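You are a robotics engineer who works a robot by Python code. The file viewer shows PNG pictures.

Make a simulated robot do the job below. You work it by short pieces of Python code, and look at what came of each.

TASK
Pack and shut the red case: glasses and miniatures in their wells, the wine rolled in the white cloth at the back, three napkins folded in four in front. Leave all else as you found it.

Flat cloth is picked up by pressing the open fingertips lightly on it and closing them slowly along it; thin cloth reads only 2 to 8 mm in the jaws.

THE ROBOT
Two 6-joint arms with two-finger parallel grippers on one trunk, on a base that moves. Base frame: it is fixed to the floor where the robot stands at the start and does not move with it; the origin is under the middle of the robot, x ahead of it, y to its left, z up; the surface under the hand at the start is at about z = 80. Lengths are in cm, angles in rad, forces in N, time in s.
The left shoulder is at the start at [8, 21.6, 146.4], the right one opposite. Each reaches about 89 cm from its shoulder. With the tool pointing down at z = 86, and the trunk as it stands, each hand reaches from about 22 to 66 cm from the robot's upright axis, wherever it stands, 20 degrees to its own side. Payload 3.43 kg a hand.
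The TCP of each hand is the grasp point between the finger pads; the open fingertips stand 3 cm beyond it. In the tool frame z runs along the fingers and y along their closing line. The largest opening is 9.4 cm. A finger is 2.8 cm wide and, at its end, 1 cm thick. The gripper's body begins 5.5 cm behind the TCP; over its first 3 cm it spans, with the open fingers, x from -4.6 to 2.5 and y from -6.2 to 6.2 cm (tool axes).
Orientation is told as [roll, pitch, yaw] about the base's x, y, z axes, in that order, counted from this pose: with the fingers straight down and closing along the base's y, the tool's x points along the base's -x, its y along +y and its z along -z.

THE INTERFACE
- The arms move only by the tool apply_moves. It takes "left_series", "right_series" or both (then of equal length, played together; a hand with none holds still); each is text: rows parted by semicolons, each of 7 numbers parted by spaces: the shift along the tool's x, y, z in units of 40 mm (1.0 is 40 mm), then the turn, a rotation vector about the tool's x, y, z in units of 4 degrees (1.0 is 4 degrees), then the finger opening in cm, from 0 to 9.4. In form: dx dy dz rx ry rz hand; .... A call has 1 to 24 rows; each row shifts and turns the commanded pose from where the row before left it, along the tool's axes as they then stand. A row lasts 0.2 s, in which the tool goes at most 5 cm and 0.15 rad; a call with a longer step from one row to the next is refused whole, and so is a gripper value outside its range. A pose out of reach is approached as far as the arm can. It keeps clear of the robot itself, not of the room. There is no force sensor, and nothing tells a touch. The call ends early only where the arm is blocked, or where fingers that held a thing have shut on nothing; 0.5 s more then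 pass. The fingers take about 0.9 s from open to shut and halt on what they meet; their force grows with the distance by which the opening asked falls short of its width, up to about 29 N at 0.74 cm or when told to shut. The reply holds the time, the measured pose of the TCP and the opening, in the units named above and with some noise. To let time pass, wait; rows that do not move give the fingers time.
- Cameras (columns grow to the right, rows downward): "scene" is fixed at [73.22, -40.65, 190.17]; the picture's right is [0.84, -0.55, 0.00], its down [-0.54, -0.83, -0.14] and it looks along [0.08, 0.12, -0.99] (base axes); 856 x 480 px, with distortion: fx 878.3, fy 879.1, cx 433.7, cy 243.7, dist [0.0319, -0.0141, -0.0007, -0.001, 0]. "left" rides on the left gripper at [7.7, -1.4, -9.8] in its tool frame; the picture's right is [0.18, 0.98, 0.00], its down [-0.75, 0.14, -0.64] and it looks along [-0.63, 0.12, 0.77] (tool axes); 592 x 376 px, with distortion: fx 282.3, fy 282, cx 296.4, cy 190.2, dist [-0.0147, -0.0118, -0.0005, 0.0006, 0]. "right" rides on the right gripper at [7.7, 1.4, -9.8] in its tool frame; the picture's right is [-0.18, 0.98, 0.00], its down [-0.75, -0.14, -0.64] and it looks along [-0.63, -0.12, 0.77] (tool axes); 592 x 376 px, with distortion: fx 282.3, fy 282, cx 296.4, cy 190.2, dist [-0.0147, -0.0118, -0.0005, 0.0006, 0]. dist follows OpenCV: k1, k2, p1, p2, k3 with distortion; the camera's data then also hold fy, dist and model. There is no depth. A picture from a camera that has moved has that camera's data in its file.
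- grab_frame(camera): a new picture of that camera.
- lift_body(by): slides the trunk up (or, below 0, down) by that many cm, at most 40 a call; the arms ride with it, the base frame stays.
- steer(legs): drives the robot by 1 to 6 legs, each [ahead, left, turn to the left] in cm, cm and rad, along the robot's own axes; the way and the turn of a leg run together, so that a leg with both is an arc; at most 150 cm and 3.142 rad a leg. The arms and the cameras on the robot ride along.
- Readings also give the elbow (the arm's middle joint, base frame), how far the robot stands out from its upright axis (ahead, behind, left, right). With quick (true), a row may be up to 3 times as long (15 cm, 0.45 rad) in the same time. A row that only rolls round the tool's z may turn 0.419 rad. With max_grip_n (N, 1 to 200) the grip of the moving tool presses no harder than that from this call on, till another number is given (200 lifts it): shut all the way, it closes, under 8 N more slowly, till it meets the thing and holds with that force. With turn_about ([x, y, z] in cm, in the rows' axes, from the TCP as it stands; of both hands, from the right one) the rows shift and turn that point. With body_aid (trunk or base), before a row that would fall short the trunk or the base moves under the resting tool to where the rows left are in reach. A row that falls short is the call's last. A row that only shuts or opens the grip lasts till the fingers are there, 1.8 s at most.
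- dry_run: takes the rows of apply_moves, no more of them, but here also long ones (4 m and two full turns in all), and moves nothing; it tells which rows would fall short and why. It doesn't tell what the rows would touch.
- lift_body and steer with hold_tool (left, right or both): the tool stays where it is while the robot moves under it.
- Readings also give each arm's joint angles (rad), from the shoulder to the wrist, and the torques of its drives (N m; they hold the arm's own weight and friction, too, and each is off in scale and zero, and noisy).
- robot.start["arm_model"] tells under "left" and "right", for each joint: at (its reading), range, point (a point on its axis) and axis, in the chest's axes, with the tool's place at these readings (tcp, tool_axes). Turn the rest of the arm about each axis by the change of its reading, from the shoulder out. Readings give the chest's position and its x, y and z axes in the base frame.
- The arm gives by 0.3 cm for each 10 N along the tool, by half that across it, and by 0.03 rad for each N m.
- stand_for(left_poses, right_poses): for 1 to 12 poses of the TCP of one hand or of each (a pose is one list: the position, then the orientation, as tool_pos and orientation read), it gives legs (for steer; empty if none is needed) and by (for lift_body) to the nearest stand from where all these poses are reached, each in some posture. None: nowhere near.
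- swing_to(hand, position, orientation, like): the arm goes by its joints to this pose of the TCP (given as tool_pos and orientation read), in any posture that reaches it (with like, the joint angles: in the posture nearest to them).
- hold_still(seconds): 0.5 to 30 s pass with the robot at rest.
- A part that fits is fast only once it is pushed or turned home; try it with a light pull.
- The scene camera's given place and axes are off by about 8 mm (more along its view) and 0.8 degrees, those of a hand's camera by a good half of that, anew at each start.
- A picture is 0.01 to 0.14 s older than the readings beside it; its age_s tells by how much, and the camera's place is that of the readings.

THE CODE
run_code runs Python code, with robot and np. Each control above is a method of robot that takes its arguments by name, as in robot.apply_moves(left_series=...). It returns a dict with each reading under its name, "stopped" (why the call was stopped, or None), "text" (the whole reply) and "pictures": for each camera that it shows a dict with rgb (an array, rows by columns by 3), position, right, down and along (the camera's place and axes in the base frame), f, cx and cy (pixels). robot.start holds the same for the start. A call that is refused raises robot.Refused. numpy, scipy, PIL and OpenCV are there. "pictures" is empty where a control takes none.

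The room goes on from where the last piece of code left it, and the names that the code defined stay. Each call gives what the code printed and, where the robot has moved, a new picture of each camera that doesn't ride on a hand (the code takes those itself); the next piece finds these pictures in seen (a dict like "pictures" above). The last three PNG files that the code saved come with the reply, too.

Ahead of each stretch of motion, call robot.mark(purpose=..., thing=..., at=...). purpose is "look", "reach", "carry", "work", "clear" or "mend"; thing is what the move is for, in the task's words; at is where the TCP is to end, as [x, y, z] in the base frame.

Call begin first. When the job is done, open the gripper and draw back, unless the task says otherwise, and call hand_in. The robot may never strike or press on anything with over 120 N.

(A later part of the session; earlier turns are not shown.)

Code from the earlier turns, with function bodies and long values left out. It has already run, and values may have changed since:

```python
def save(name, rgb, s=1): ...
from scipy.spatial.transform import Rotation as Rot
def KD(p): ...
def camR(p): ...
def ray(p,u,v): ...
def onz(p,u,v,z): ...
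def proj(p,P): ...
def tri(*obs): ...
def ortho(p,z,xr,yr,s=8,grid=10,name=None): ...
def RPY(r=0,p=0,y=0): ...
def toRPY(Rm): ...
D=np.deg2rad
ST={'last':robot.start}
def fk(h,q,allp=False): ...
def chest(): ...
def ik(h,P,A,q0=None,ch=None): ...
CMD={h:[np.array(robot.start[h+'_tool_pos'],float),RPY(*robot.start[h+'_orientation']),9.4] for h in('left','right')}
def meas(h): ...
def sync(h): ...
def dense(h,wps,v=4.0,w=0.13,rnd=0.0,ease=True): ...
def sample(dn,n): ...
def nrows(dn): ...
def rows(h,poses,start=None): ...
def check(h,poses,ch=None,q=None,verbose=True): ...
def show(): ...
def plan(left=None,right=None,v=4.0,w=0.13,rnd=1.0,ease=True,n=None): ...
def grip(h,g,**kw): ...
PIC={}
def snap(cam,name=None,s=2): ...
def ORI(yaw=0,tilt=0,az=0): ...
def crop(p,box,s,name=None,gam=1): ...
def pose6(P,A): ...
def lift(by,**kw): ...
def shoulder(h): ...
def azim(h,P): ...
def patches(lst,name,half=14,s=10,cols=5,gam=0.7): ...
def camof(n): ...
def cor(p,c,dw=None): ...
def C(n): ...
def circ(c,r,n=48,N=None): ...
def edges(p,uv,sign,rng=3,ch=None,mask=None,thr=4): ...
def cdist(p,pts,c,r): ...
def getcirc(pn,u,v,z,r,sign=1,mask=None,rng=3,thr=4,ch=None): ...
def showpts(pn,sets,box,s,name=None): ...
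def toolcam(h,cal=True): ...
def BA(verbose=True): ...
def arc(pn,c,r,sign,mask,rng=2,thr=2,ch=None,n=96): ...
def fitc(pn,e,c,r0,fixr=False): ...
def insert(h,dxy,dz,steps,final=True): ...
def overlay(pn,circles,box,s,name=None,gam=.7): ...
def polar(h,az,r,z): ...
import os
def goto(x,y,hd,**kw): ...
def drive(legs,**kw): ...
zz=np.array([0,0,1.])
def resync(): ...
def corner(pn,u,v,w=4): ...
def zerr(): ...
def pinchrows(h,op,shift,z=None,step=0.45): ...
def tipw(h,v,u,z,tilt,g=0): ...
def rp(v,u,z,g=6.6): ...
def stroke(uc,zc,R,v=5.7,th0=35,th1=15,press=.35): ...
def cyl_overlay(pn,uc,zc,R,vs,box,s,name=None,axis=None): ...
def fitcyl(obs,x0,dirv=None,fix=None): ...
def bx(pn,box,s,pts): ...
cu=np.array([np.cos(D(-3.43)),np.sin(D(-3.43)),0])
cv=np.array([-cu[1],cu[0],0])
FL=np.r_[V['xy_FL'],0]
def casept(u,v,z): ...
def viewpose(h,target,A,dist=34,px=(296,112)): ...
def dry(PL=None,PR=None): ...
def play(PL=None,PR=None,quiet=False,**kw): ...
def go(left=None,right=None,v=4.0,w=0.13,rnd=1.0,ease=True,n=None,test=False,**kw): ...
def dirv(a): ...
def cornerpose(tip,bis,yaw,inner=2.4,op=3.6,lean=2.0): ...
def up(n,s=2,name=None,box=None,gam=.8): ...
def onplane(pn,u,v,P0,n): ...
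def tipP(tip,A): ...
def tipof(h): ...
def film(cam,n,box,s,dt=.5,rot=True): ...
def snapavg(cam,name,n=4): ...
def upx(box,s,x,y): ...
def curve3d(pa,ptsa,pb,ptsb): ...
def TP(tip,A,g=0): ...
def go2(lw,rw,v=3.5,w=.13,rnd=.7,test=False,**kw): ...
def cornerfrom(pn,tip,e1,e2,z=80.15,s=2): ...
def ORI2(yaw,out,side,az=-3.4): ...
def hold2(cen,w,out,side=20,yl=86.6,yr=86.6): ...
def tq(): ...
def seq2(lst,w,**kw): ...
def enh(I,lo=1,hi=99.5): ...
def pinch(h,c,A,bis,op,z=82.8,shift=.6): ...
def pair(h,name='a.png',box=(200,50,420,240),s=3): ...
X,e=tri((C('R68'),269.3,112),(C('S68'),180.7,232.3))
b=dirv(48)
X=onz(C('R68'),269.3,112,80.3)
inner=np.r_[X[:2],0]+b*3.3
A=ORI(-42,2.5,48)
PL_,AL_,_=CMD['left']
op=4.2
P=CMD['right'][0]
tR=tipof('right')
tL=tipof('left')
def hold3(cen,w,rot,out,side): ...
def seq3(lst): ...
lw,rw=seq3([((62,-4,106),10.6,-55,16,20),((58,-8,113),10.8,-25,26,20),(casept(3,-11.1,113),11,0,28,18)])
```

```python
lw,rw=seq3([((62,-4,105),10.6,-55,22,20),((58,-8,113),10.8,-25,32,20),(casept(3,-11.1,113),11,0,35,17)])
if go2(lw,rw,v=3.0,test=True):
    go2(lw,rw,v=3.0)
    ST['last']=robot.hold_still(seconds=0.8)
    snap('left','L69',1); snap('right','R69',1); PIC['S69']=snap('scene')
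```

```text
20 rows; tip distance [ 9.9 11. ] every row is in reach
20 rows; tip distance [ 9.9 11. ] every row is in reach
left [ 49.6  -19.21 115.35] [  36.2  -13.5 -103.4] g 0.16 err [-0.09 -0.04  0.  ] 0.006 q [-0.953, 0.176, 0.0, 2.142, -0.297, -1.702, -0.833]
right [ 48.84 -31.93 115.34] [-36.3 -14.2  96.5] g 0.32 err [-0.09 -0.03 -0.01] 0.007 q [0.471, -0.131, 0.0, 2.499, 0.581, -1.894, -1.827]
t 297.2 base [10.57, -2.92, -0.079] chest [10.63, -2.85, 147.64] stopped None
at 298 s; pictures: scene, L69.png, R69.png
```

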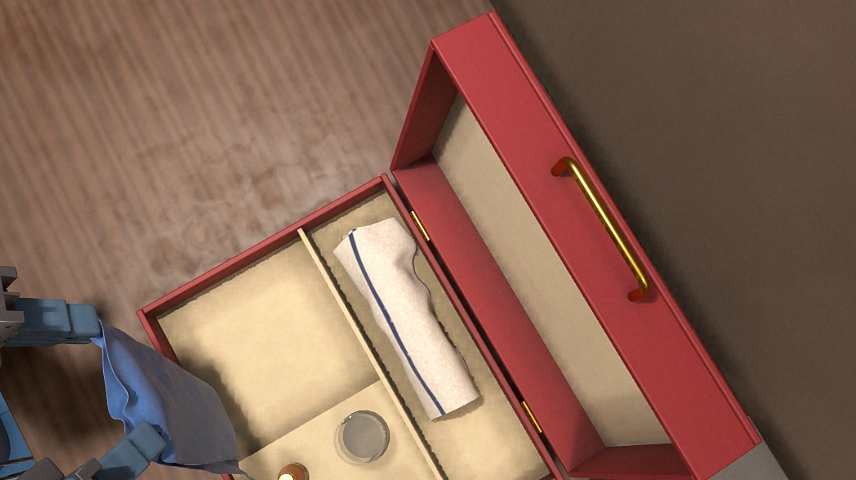

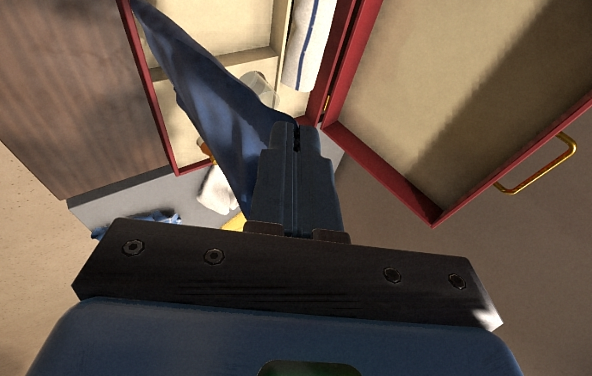

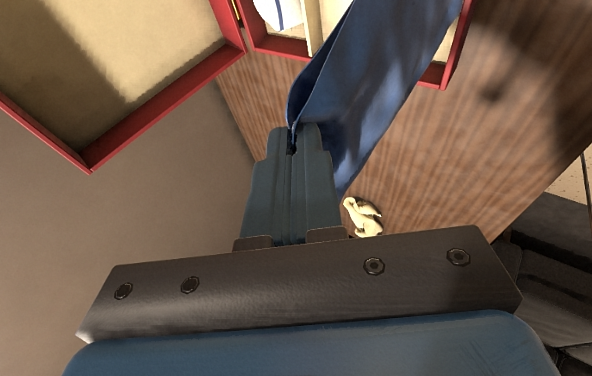

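```python
snapavg('scene','S69',3); snap('left','L69',1); snap('right','R69',1)
crop(PIC['S69'],(70,290,290,480),5,'a.png',gam=.7)
def tocase(P): d=np.array(P)-FL; return np.round([d@cu,d@cv,P[2]],1)
for z in(85,86,88): print(tocase(onz(C('S69'),243,475,z)),tocase(onz(C('S69'),212,387,z)))
crop(PIC['L69'],(110,0,320,200),4,'b.png',gam=.6); os.remove('L69.png'); os.remove('R69.png')
```

```text
[  2.2 -23.   85. ] [  3.8 -12.3  85. ]
[  2.4 -23.   86. ] [  4.  -12.5  86. ]
[  2.9 -23.   88. ] [  4.4 -12.7  88. ]
at 298 s; pictures: a.png, b.png
```

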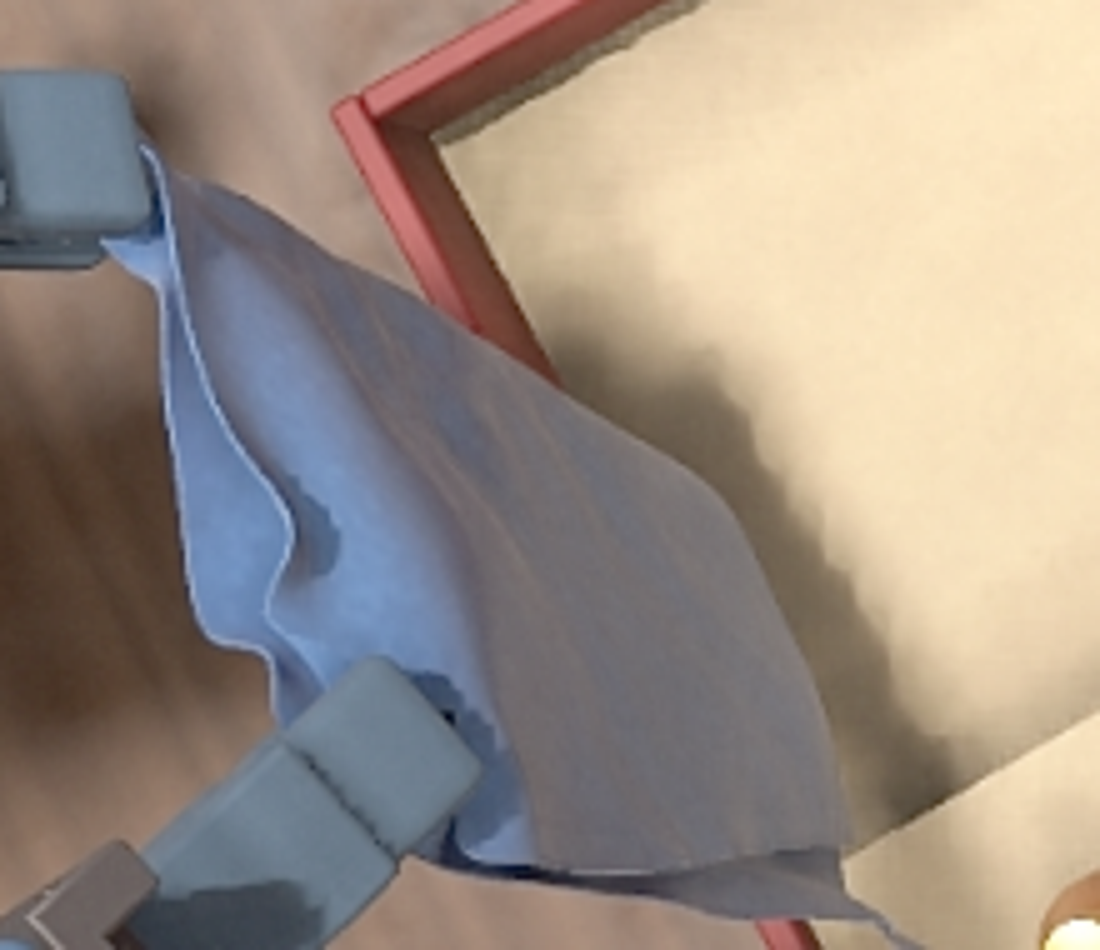

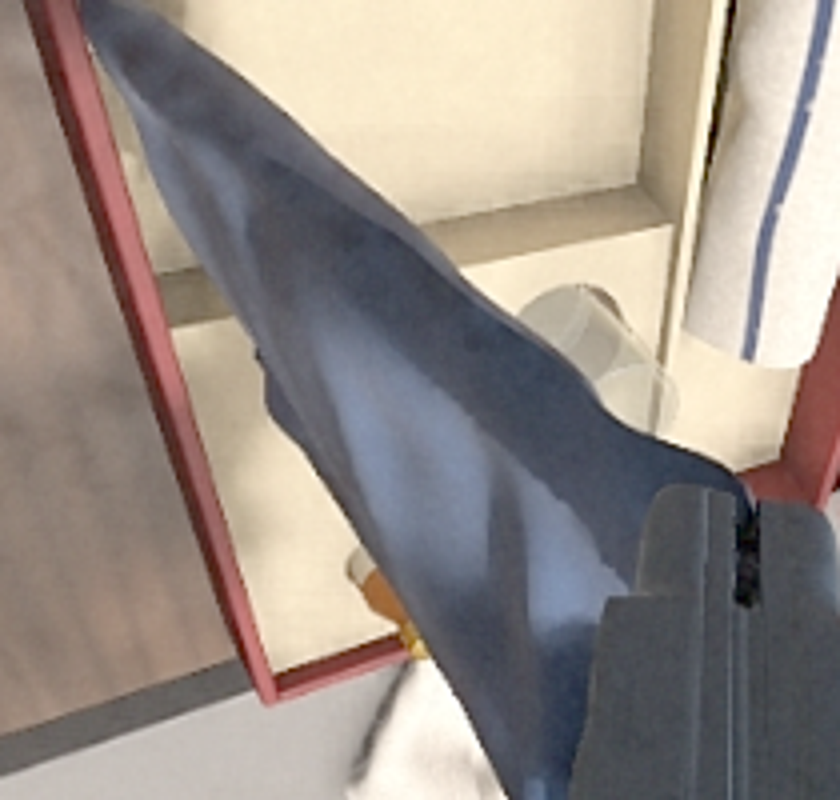

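```python
def hold4(u,v,z,w,dzr,out,side=17,dur=0):
    a,b=hold3(casept(u,v,z),w,0,out,side); return a,(b[0]+zz*dzr+cu*dur,b[1],b[2])
a,b=hold4(3.2,-10.6,112.5,11.9,-1.4,35)
go2([a],[b],v=.7,rnd=0)
ST['last']=robot.hold_still(seconds=0.6)
snapavg('scene','S70',2); snap('left','L70',1)
crop(PIC['S70'],(70,290,290,480),4,'a.png',gam=.7); tq()
```

```text
4 rows; tip distance [11.2 12. ] every row is in reach
left [ 49.9  -18.35 114.92] [  36.3  -13.7 -103.6] g 0.16 err [-0.04 -0.12  0.07] 0.005 q [-0.93, 0.152, 0.0, 2.157, -0.281, -1.682, -0.845]
right [ 49.09 -31.79 113.44] [-36.3 -14.4  96.6] g 0.32 err [-0.04  0.07 -0.01] 0.01 q [0.463, -0.168, 0.0, 2.459, 0.565, -1.826, -1.864]
t 299.2 base [10.58, -2.92, -0.079] chest [10.63, -2.89, 147.64] stopped None
[4.66, 11.63, 0.64, 5.5, -0.76, 0.18, 0.31] [0.09, 5.67, -0.55, 6.2, -0.51, 0.97, 0.02]
at 300 s; pictures: scene, L70.png, a.png
```

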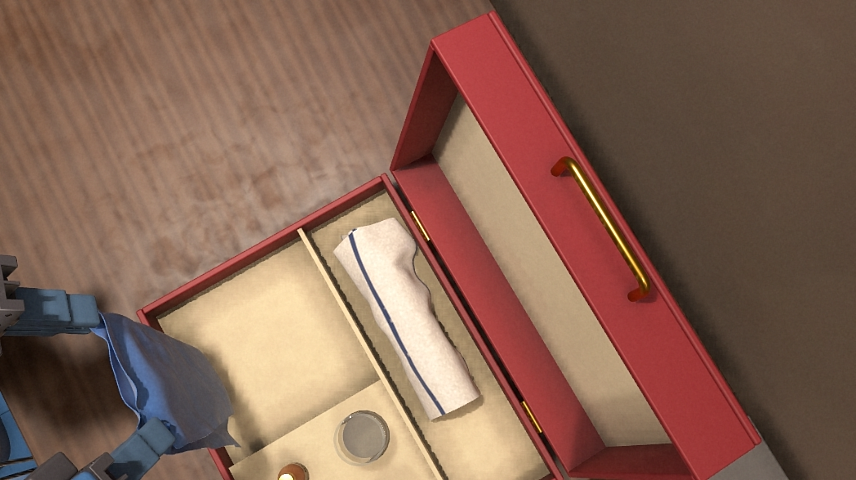

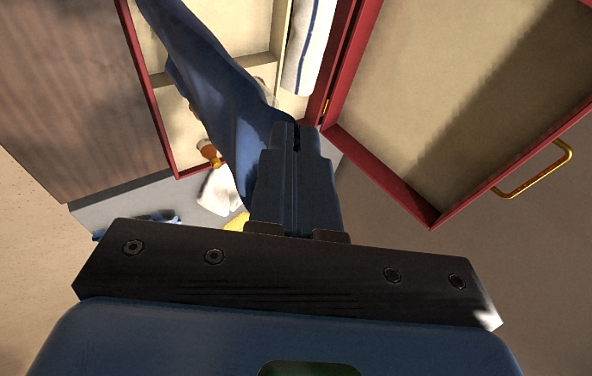

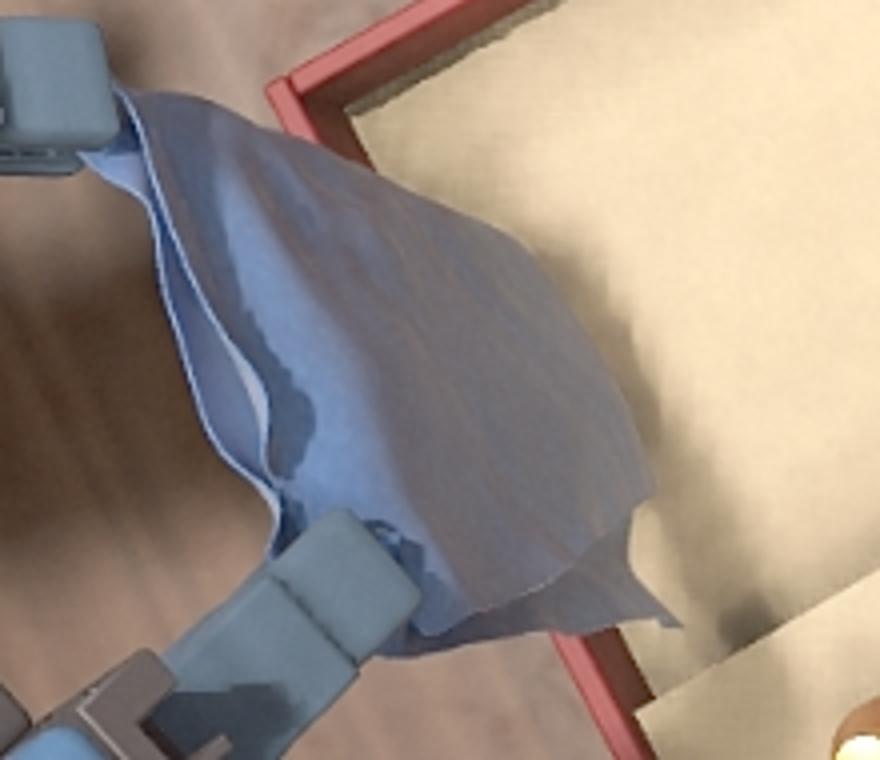

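```python
show()
snap('scene','S100',2)
snap('left','L100',2)
snap('right','R100',2)
```

```text
left [ 49.9  -18.35 114.91] [  36.3  -13.7 -103.6] g 0.16 err [-0.04 -0.12  0.06] 0.005 q [-0.93, 0.152, 0.0, 2.157, -0.281, -1.684, -0.845]
right [ 49.15 -31.82 113.35] [-36.3 -14.3  96.6] g 0.32 err [ 0.02  0.04 -0.1 ] 0.009 q [0.461, -0.168, 0.0, 2.456, 0.564, -1.824, -1.866]
t 299.9 base [10.58, -2.92, -0.079] chest [10.63, -2.9, 147.64] stopped None
at 300 s; pictures: S100.png, L100.png, R100.png
```

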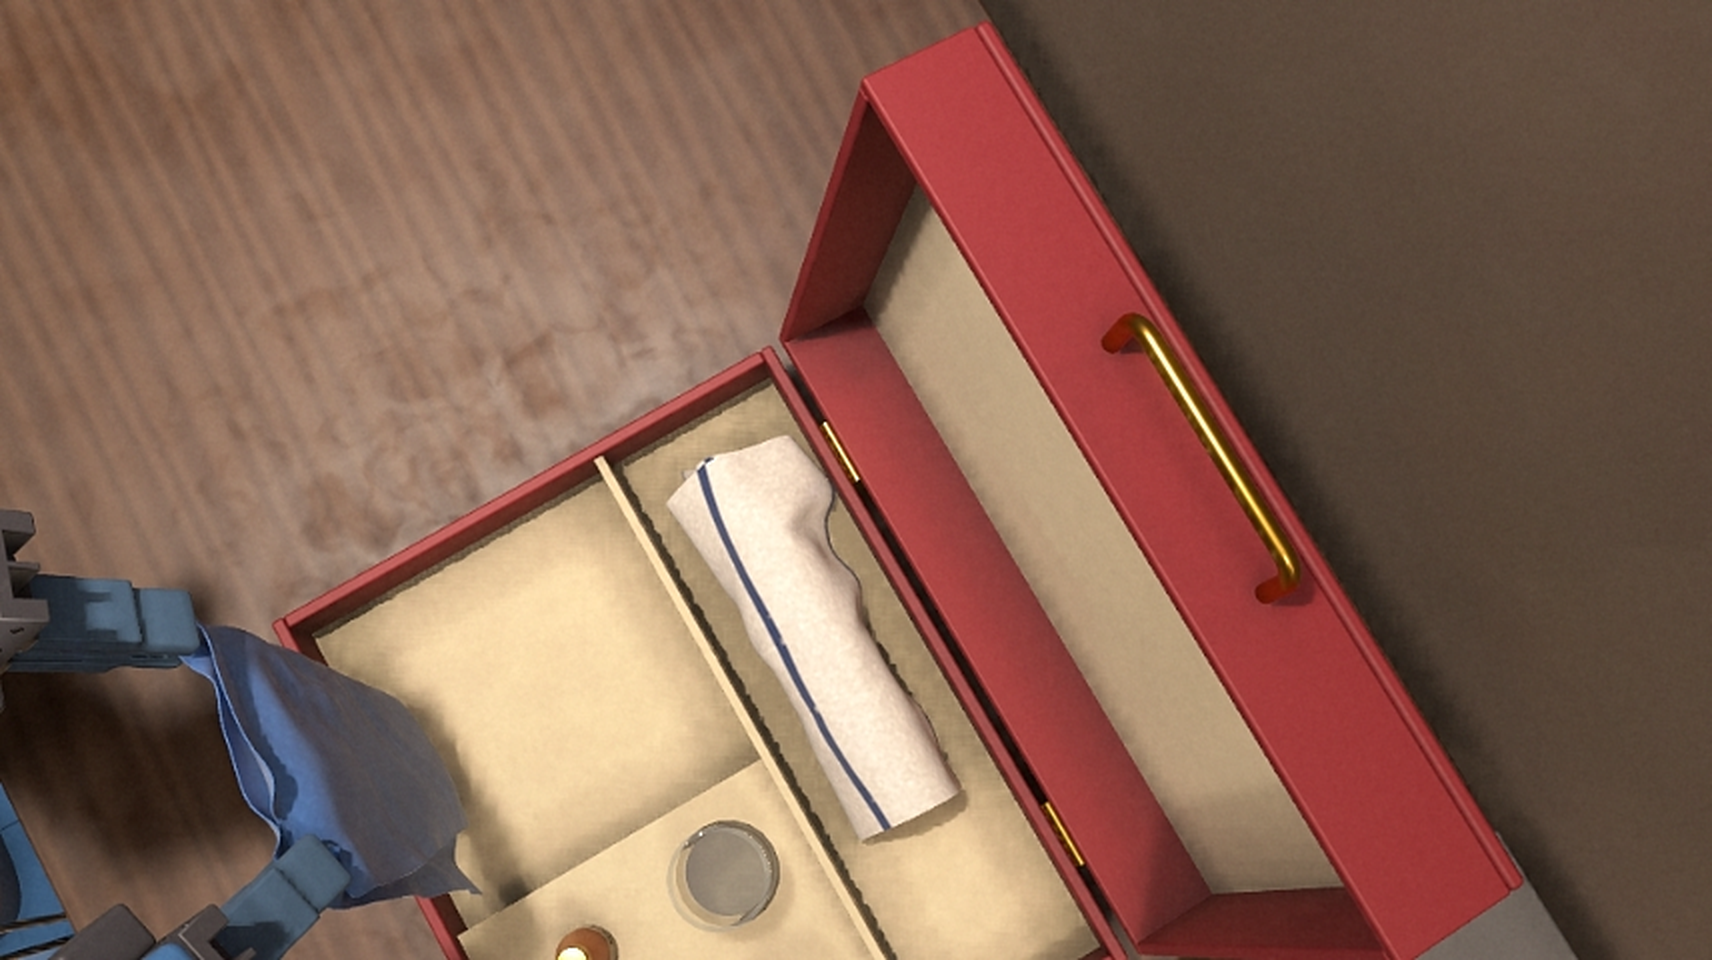

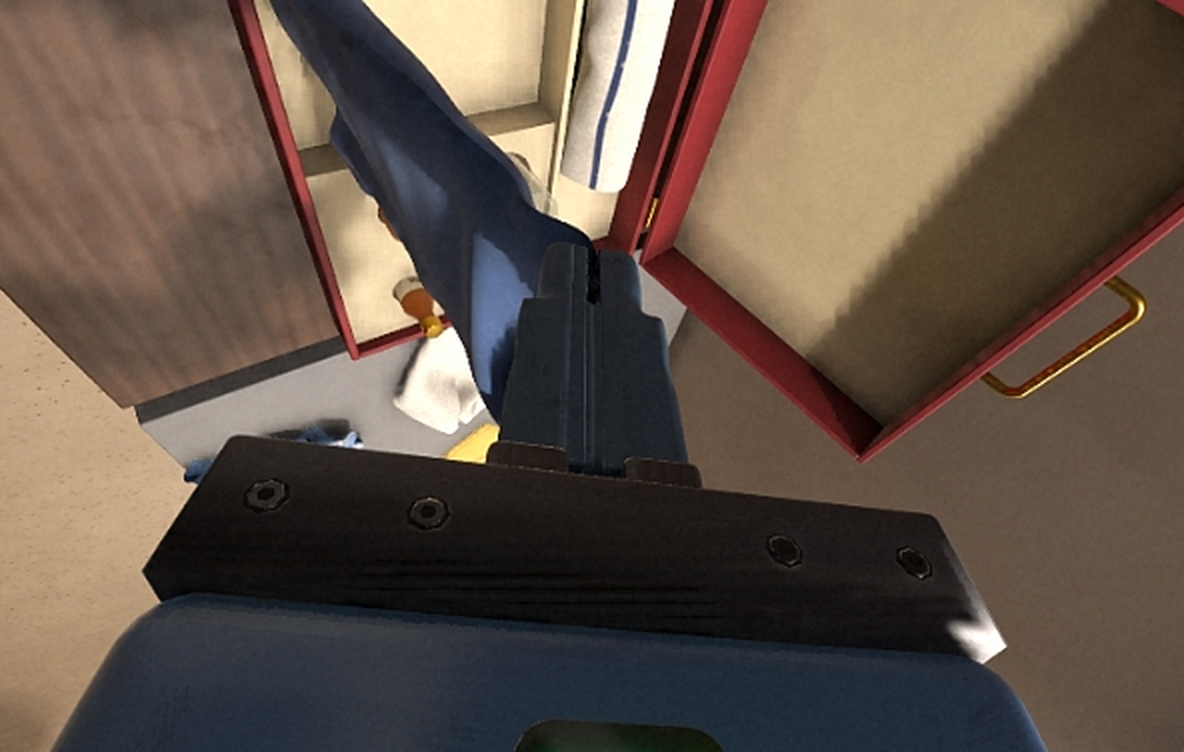

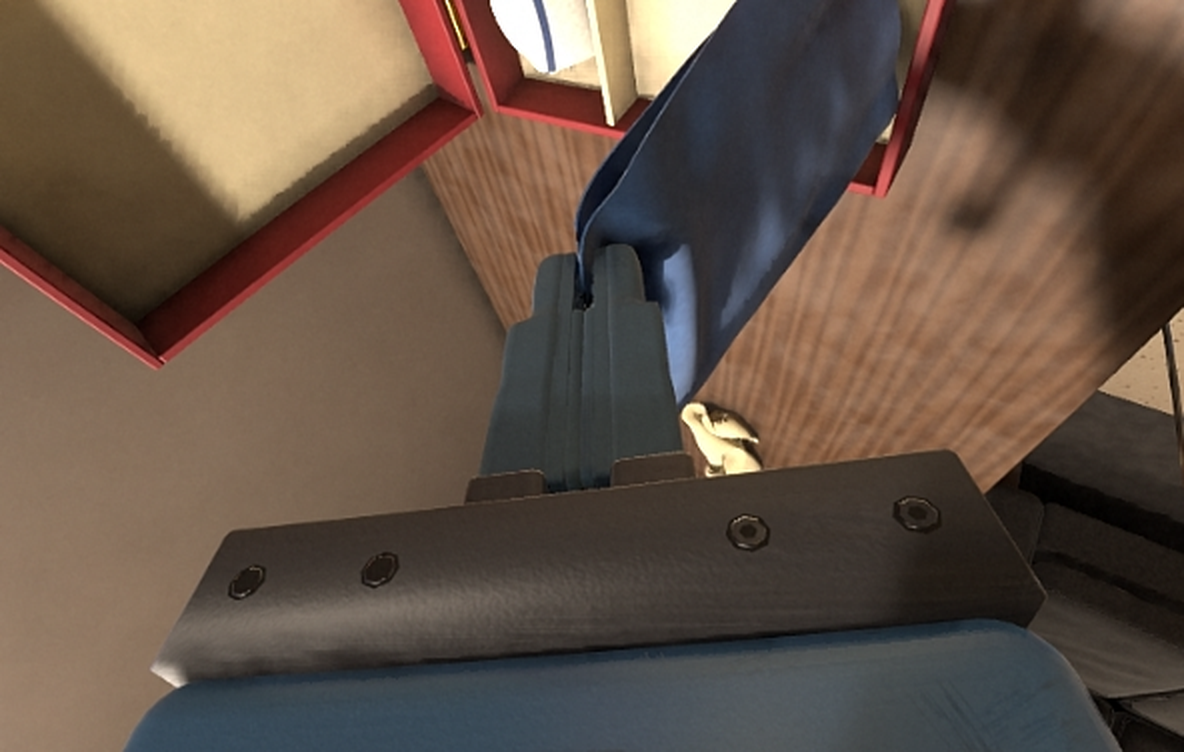

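```python
robot.mark(purpose='work',thing='blue napkin',at=list(casept(17,-10.2,98)))
W=[hold4(3.9,-10.0,108.6,11.9,-1.4,33),hold4(6.5,-10.0,105.2,11.9,-1.4,28),hold4(11.5,-10.1,100.2,11.9,-1.3,19),hold4(16.8,-10.2,95.2,11.9,-1.2,10)]
L_=[a for a,b in W]; R_=[b for a,b in W]
print(go2(L_,R_,v=2.2,test=True))
go2(L_,R_,v=2.2)
snap('scene','S101',2); snap('left','L101',2); snap('right','R101',2)
```

```text
12 rows; tip distance [12. 12.] every row is in reach
True
12 rows; tip distance [12. 12.] every row is in reach
left [ 64.66 -18.76  98.09] [ 10.5 -16.7 -96.7] g 0.16 err [-0.03 -0.05  0.06] 0.005 q [-0.56, 0.463, 0.0, 1.241, 0.157, -1.4, -1.028]
right [ 63.84 -32.24  96.78] [-10.8 -17.1  89.9] g 0.3 err [-0.04  0.1  -0.05] 0.009 q [0.22, 0.267, 0.0, 1.496, 0.339, -1.656, -1.791]
t 302.9 base [10.58, -2.92, -0.079] chest [10.63, -2.89, 147.64] stopped None
at 303 s; pictures: scene, S101.png, L101.png, R101.png
```

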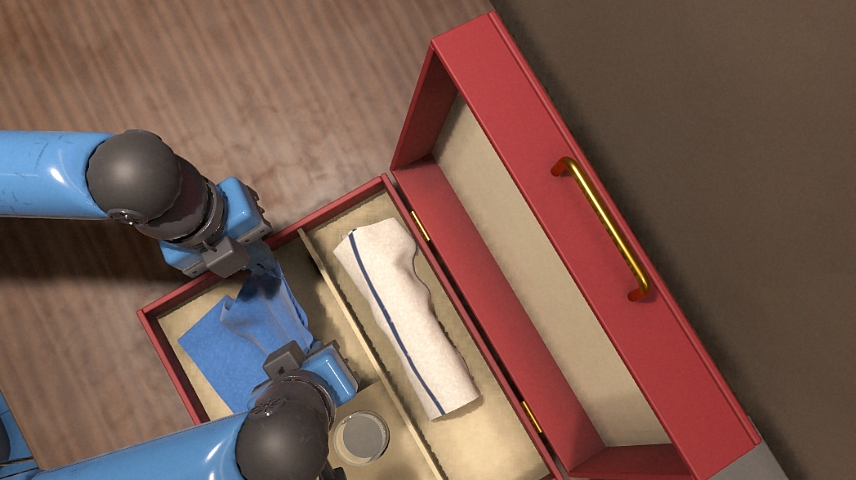

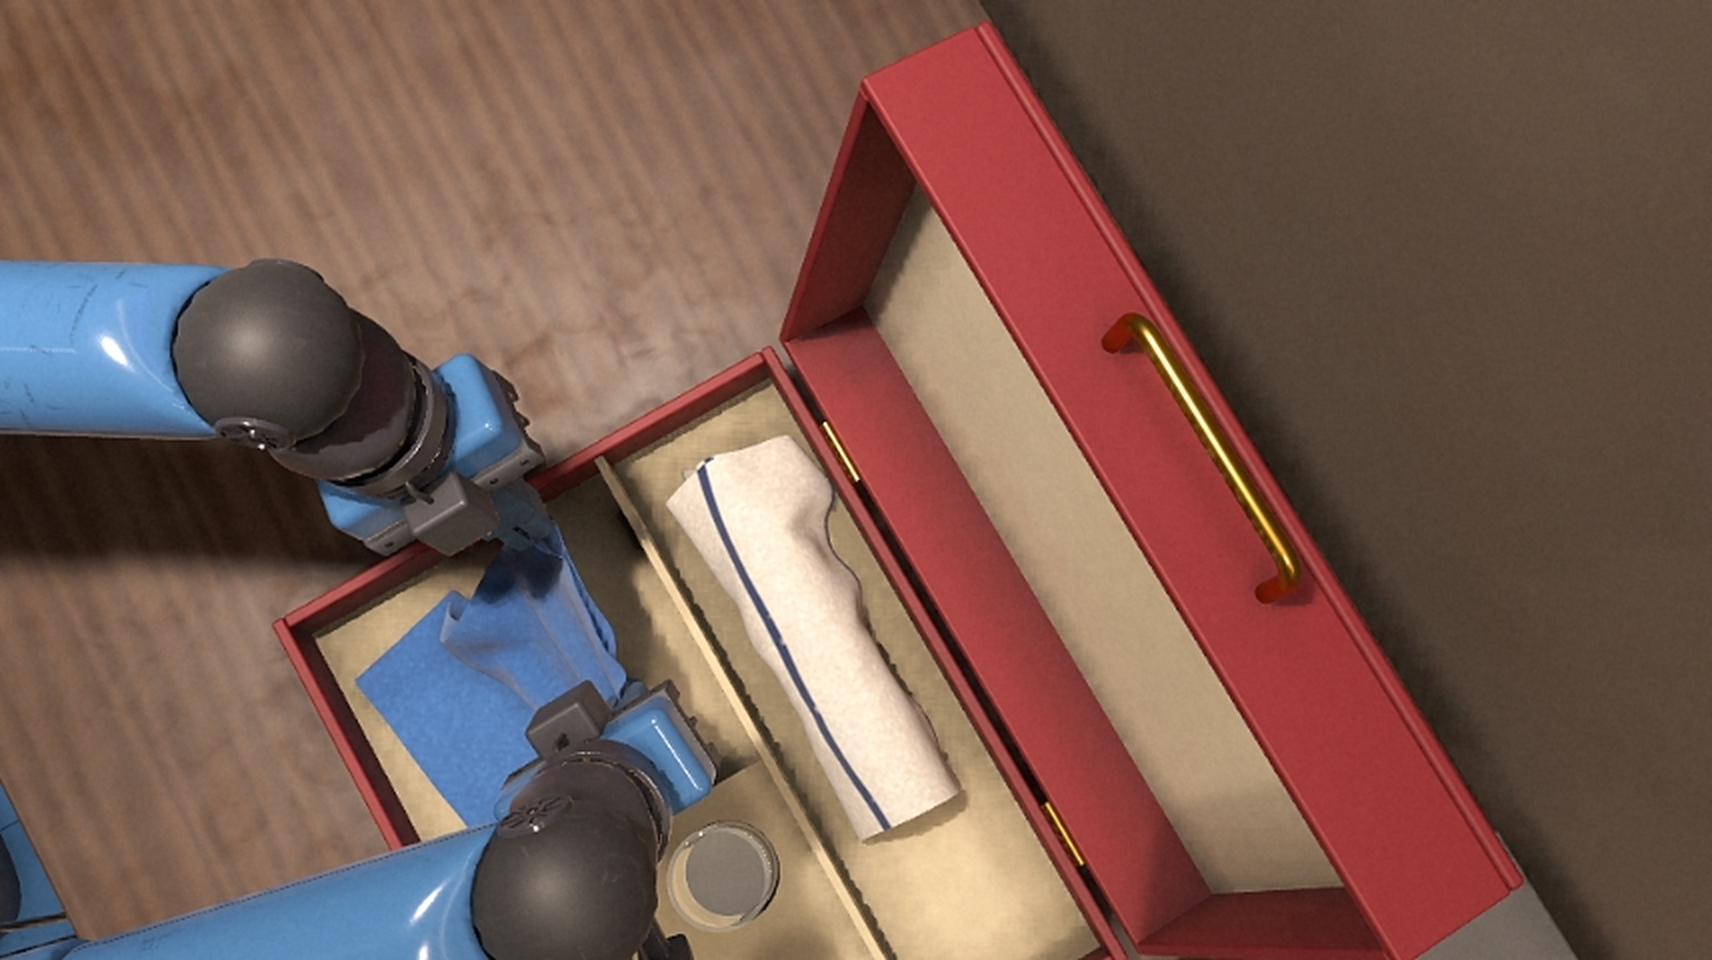

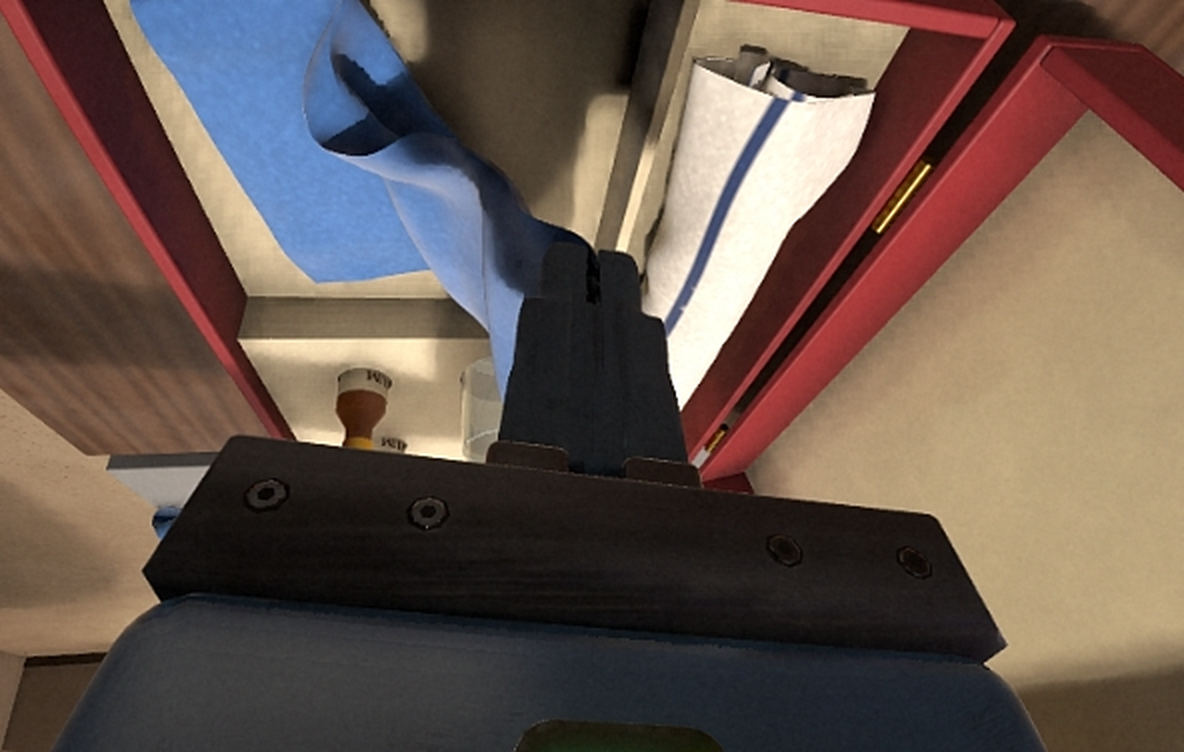

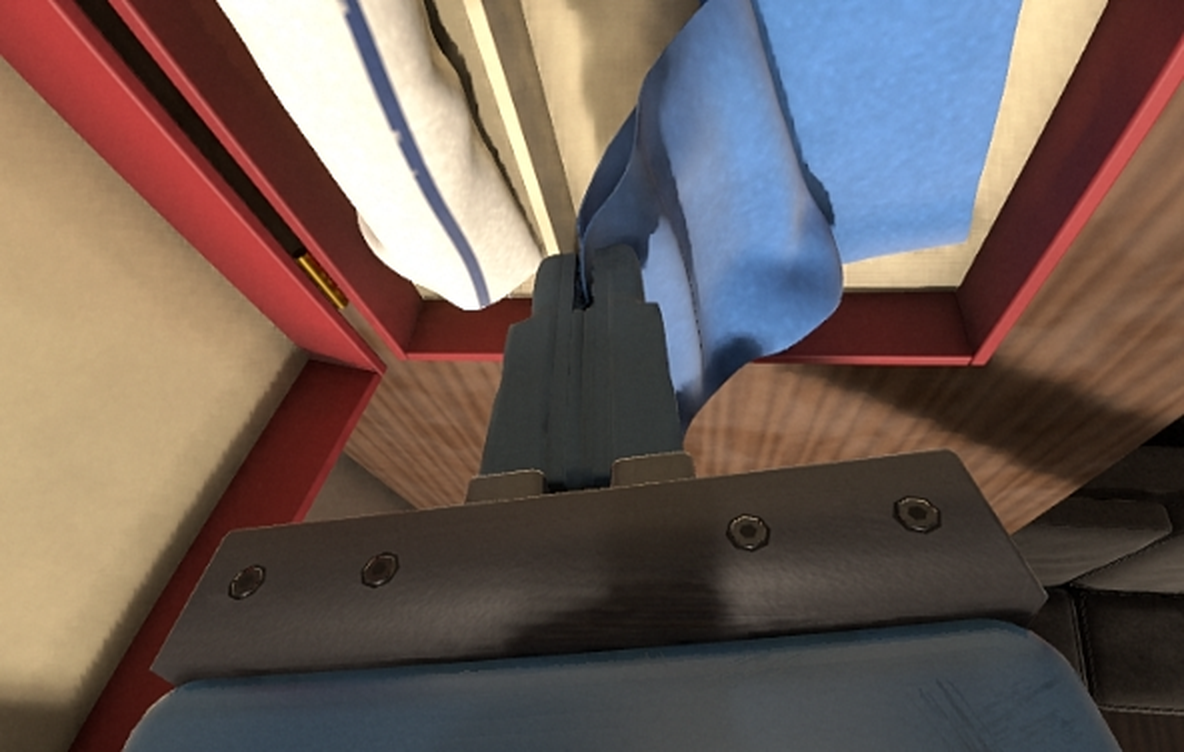

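```python
f=lambda n,u,v,z:np.round(tocase(onz(C(n),u/2-.25,v/2-.25,z)),1)
print('FL corner scene',f('S101',356,681,81.1),'right cam',f('R101',969,244,81.1))
print('near right corner L',f('L101',316,282,81.1),'edge',f('L101',430,270,81.1),f('L101',281,247,81.1), f('L101',130,22,81.1))
print('left edge scene',f('S101',452,592,81.1))
crop(PIC['S101'],(140,220,400,440),5,'a.png',gam=.8)
up('L101',3,'b.png',(40,0,340,200)); up('R101',3,'c.png',(260,0,560,240))
for h in('left','right'): print(h,np.round(tocase(tipof(h)),1))
```

```text
FL corner scene [ 2.  -4.8 81.1] right cam [ 1.3 -4.5 81.1]
near right corner L [  4.8 -20.   81.1] edge [ 11.4 -18.7  81.1] [  3.7 -17.2  81.1] [ 1.3 -5.7 81.1]
left edge scene [ 9.6 -2.9 81.1]
left [16.8 -4.3 95.3]
right [ 16.8 -16.   94. ]
at 303 s; pictures: a.png, b.png, c.png
```

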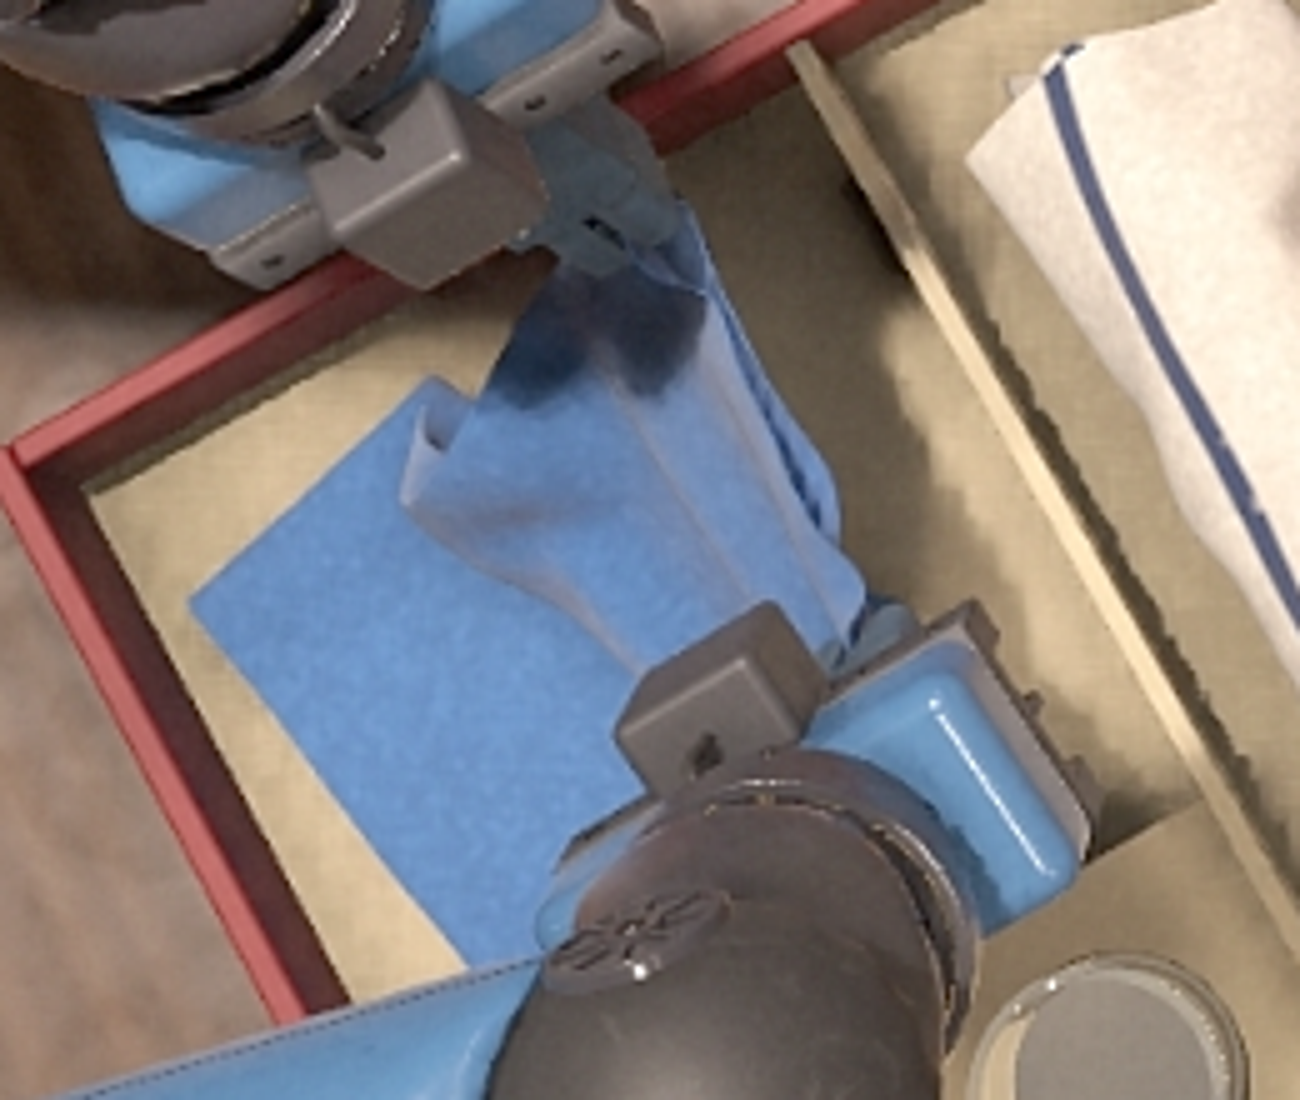

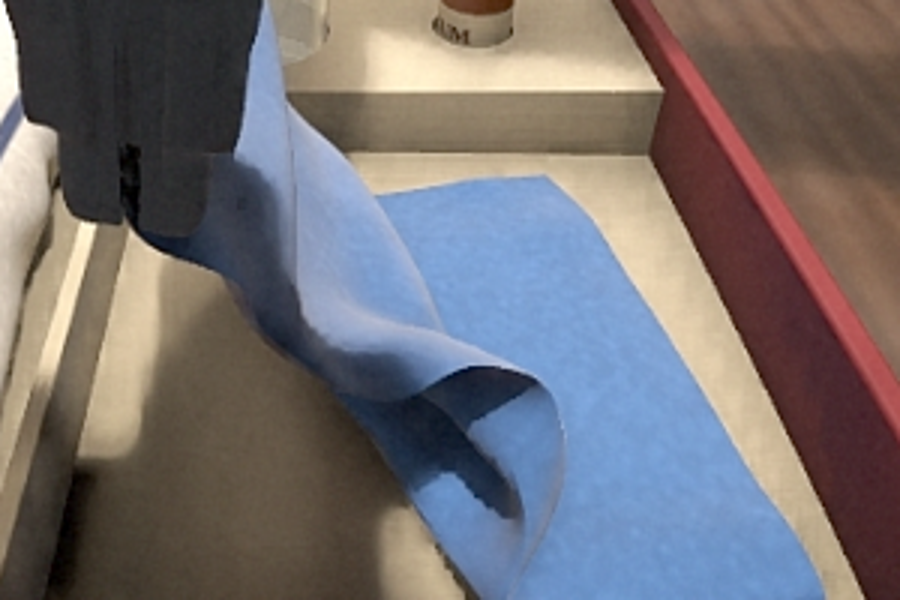

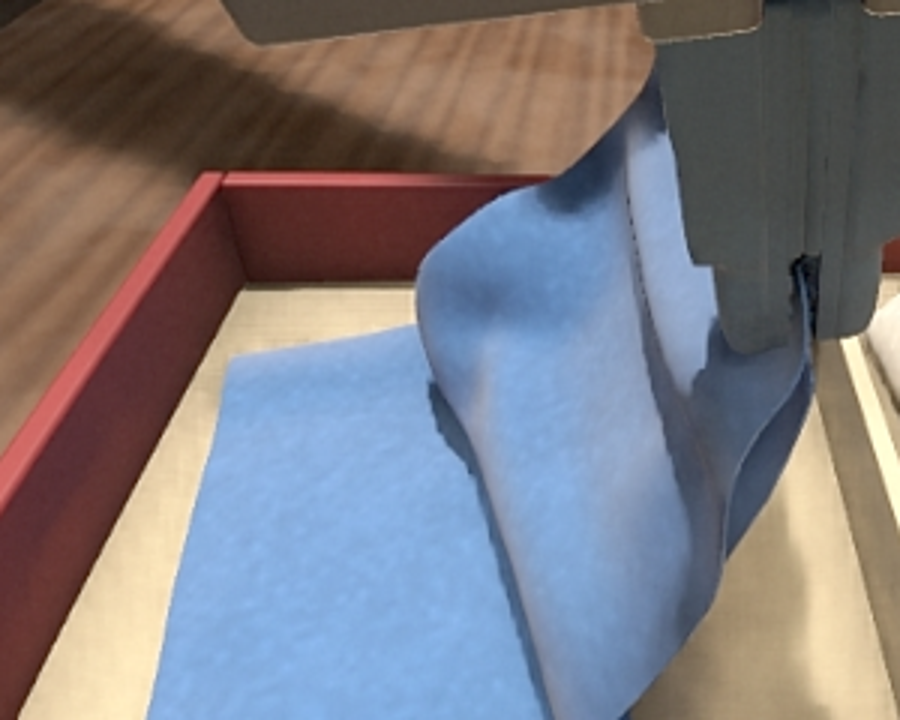

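```python
robot.mark(purpose='work',thing='blue napkin',at=list(casept(21,-10.6,96)))
W=[hold4(22.8,-10.8,95.4,11.9,-1.2,10,dur=-.3)]
L_=[a for a,b in W]; R_=[b for a,b in W]
go2(L_,R_,v=1.6)
snap('scene','S102',2); snap('left','L102',2); snap('right','R102',2)
crop(PIC['S102'],(140,220,400,440),5,'a.png',gam=.8)
```

```text
5 rows; tip distance [12. 12.] every row is in reach
left [ 70.62 -19.75  98.28] [ 10.3 -16.6 -96.8] g 0.16 err [-0.02 -0.08  0.05] 0.007 q [-0.511, 0.66, 0.0, 0.913, 0.178, -1.281, -1.1]
right [ 69.59 -33.21  96.9 ] [-10.3 -17.2  89.7] g 0.3 err [ 0.06  0.07 -0.13] 0.009 q [0.206, 0.443, 0.0, 1.236, 0.335, -1.578, -1.801]
t 304.3 base [10.58, -2.92, -0.079] chest [10.71, -2.91, 147.64] stopped None
at 304 s; pictures: scene, L102.png, R102.png, a.png
```

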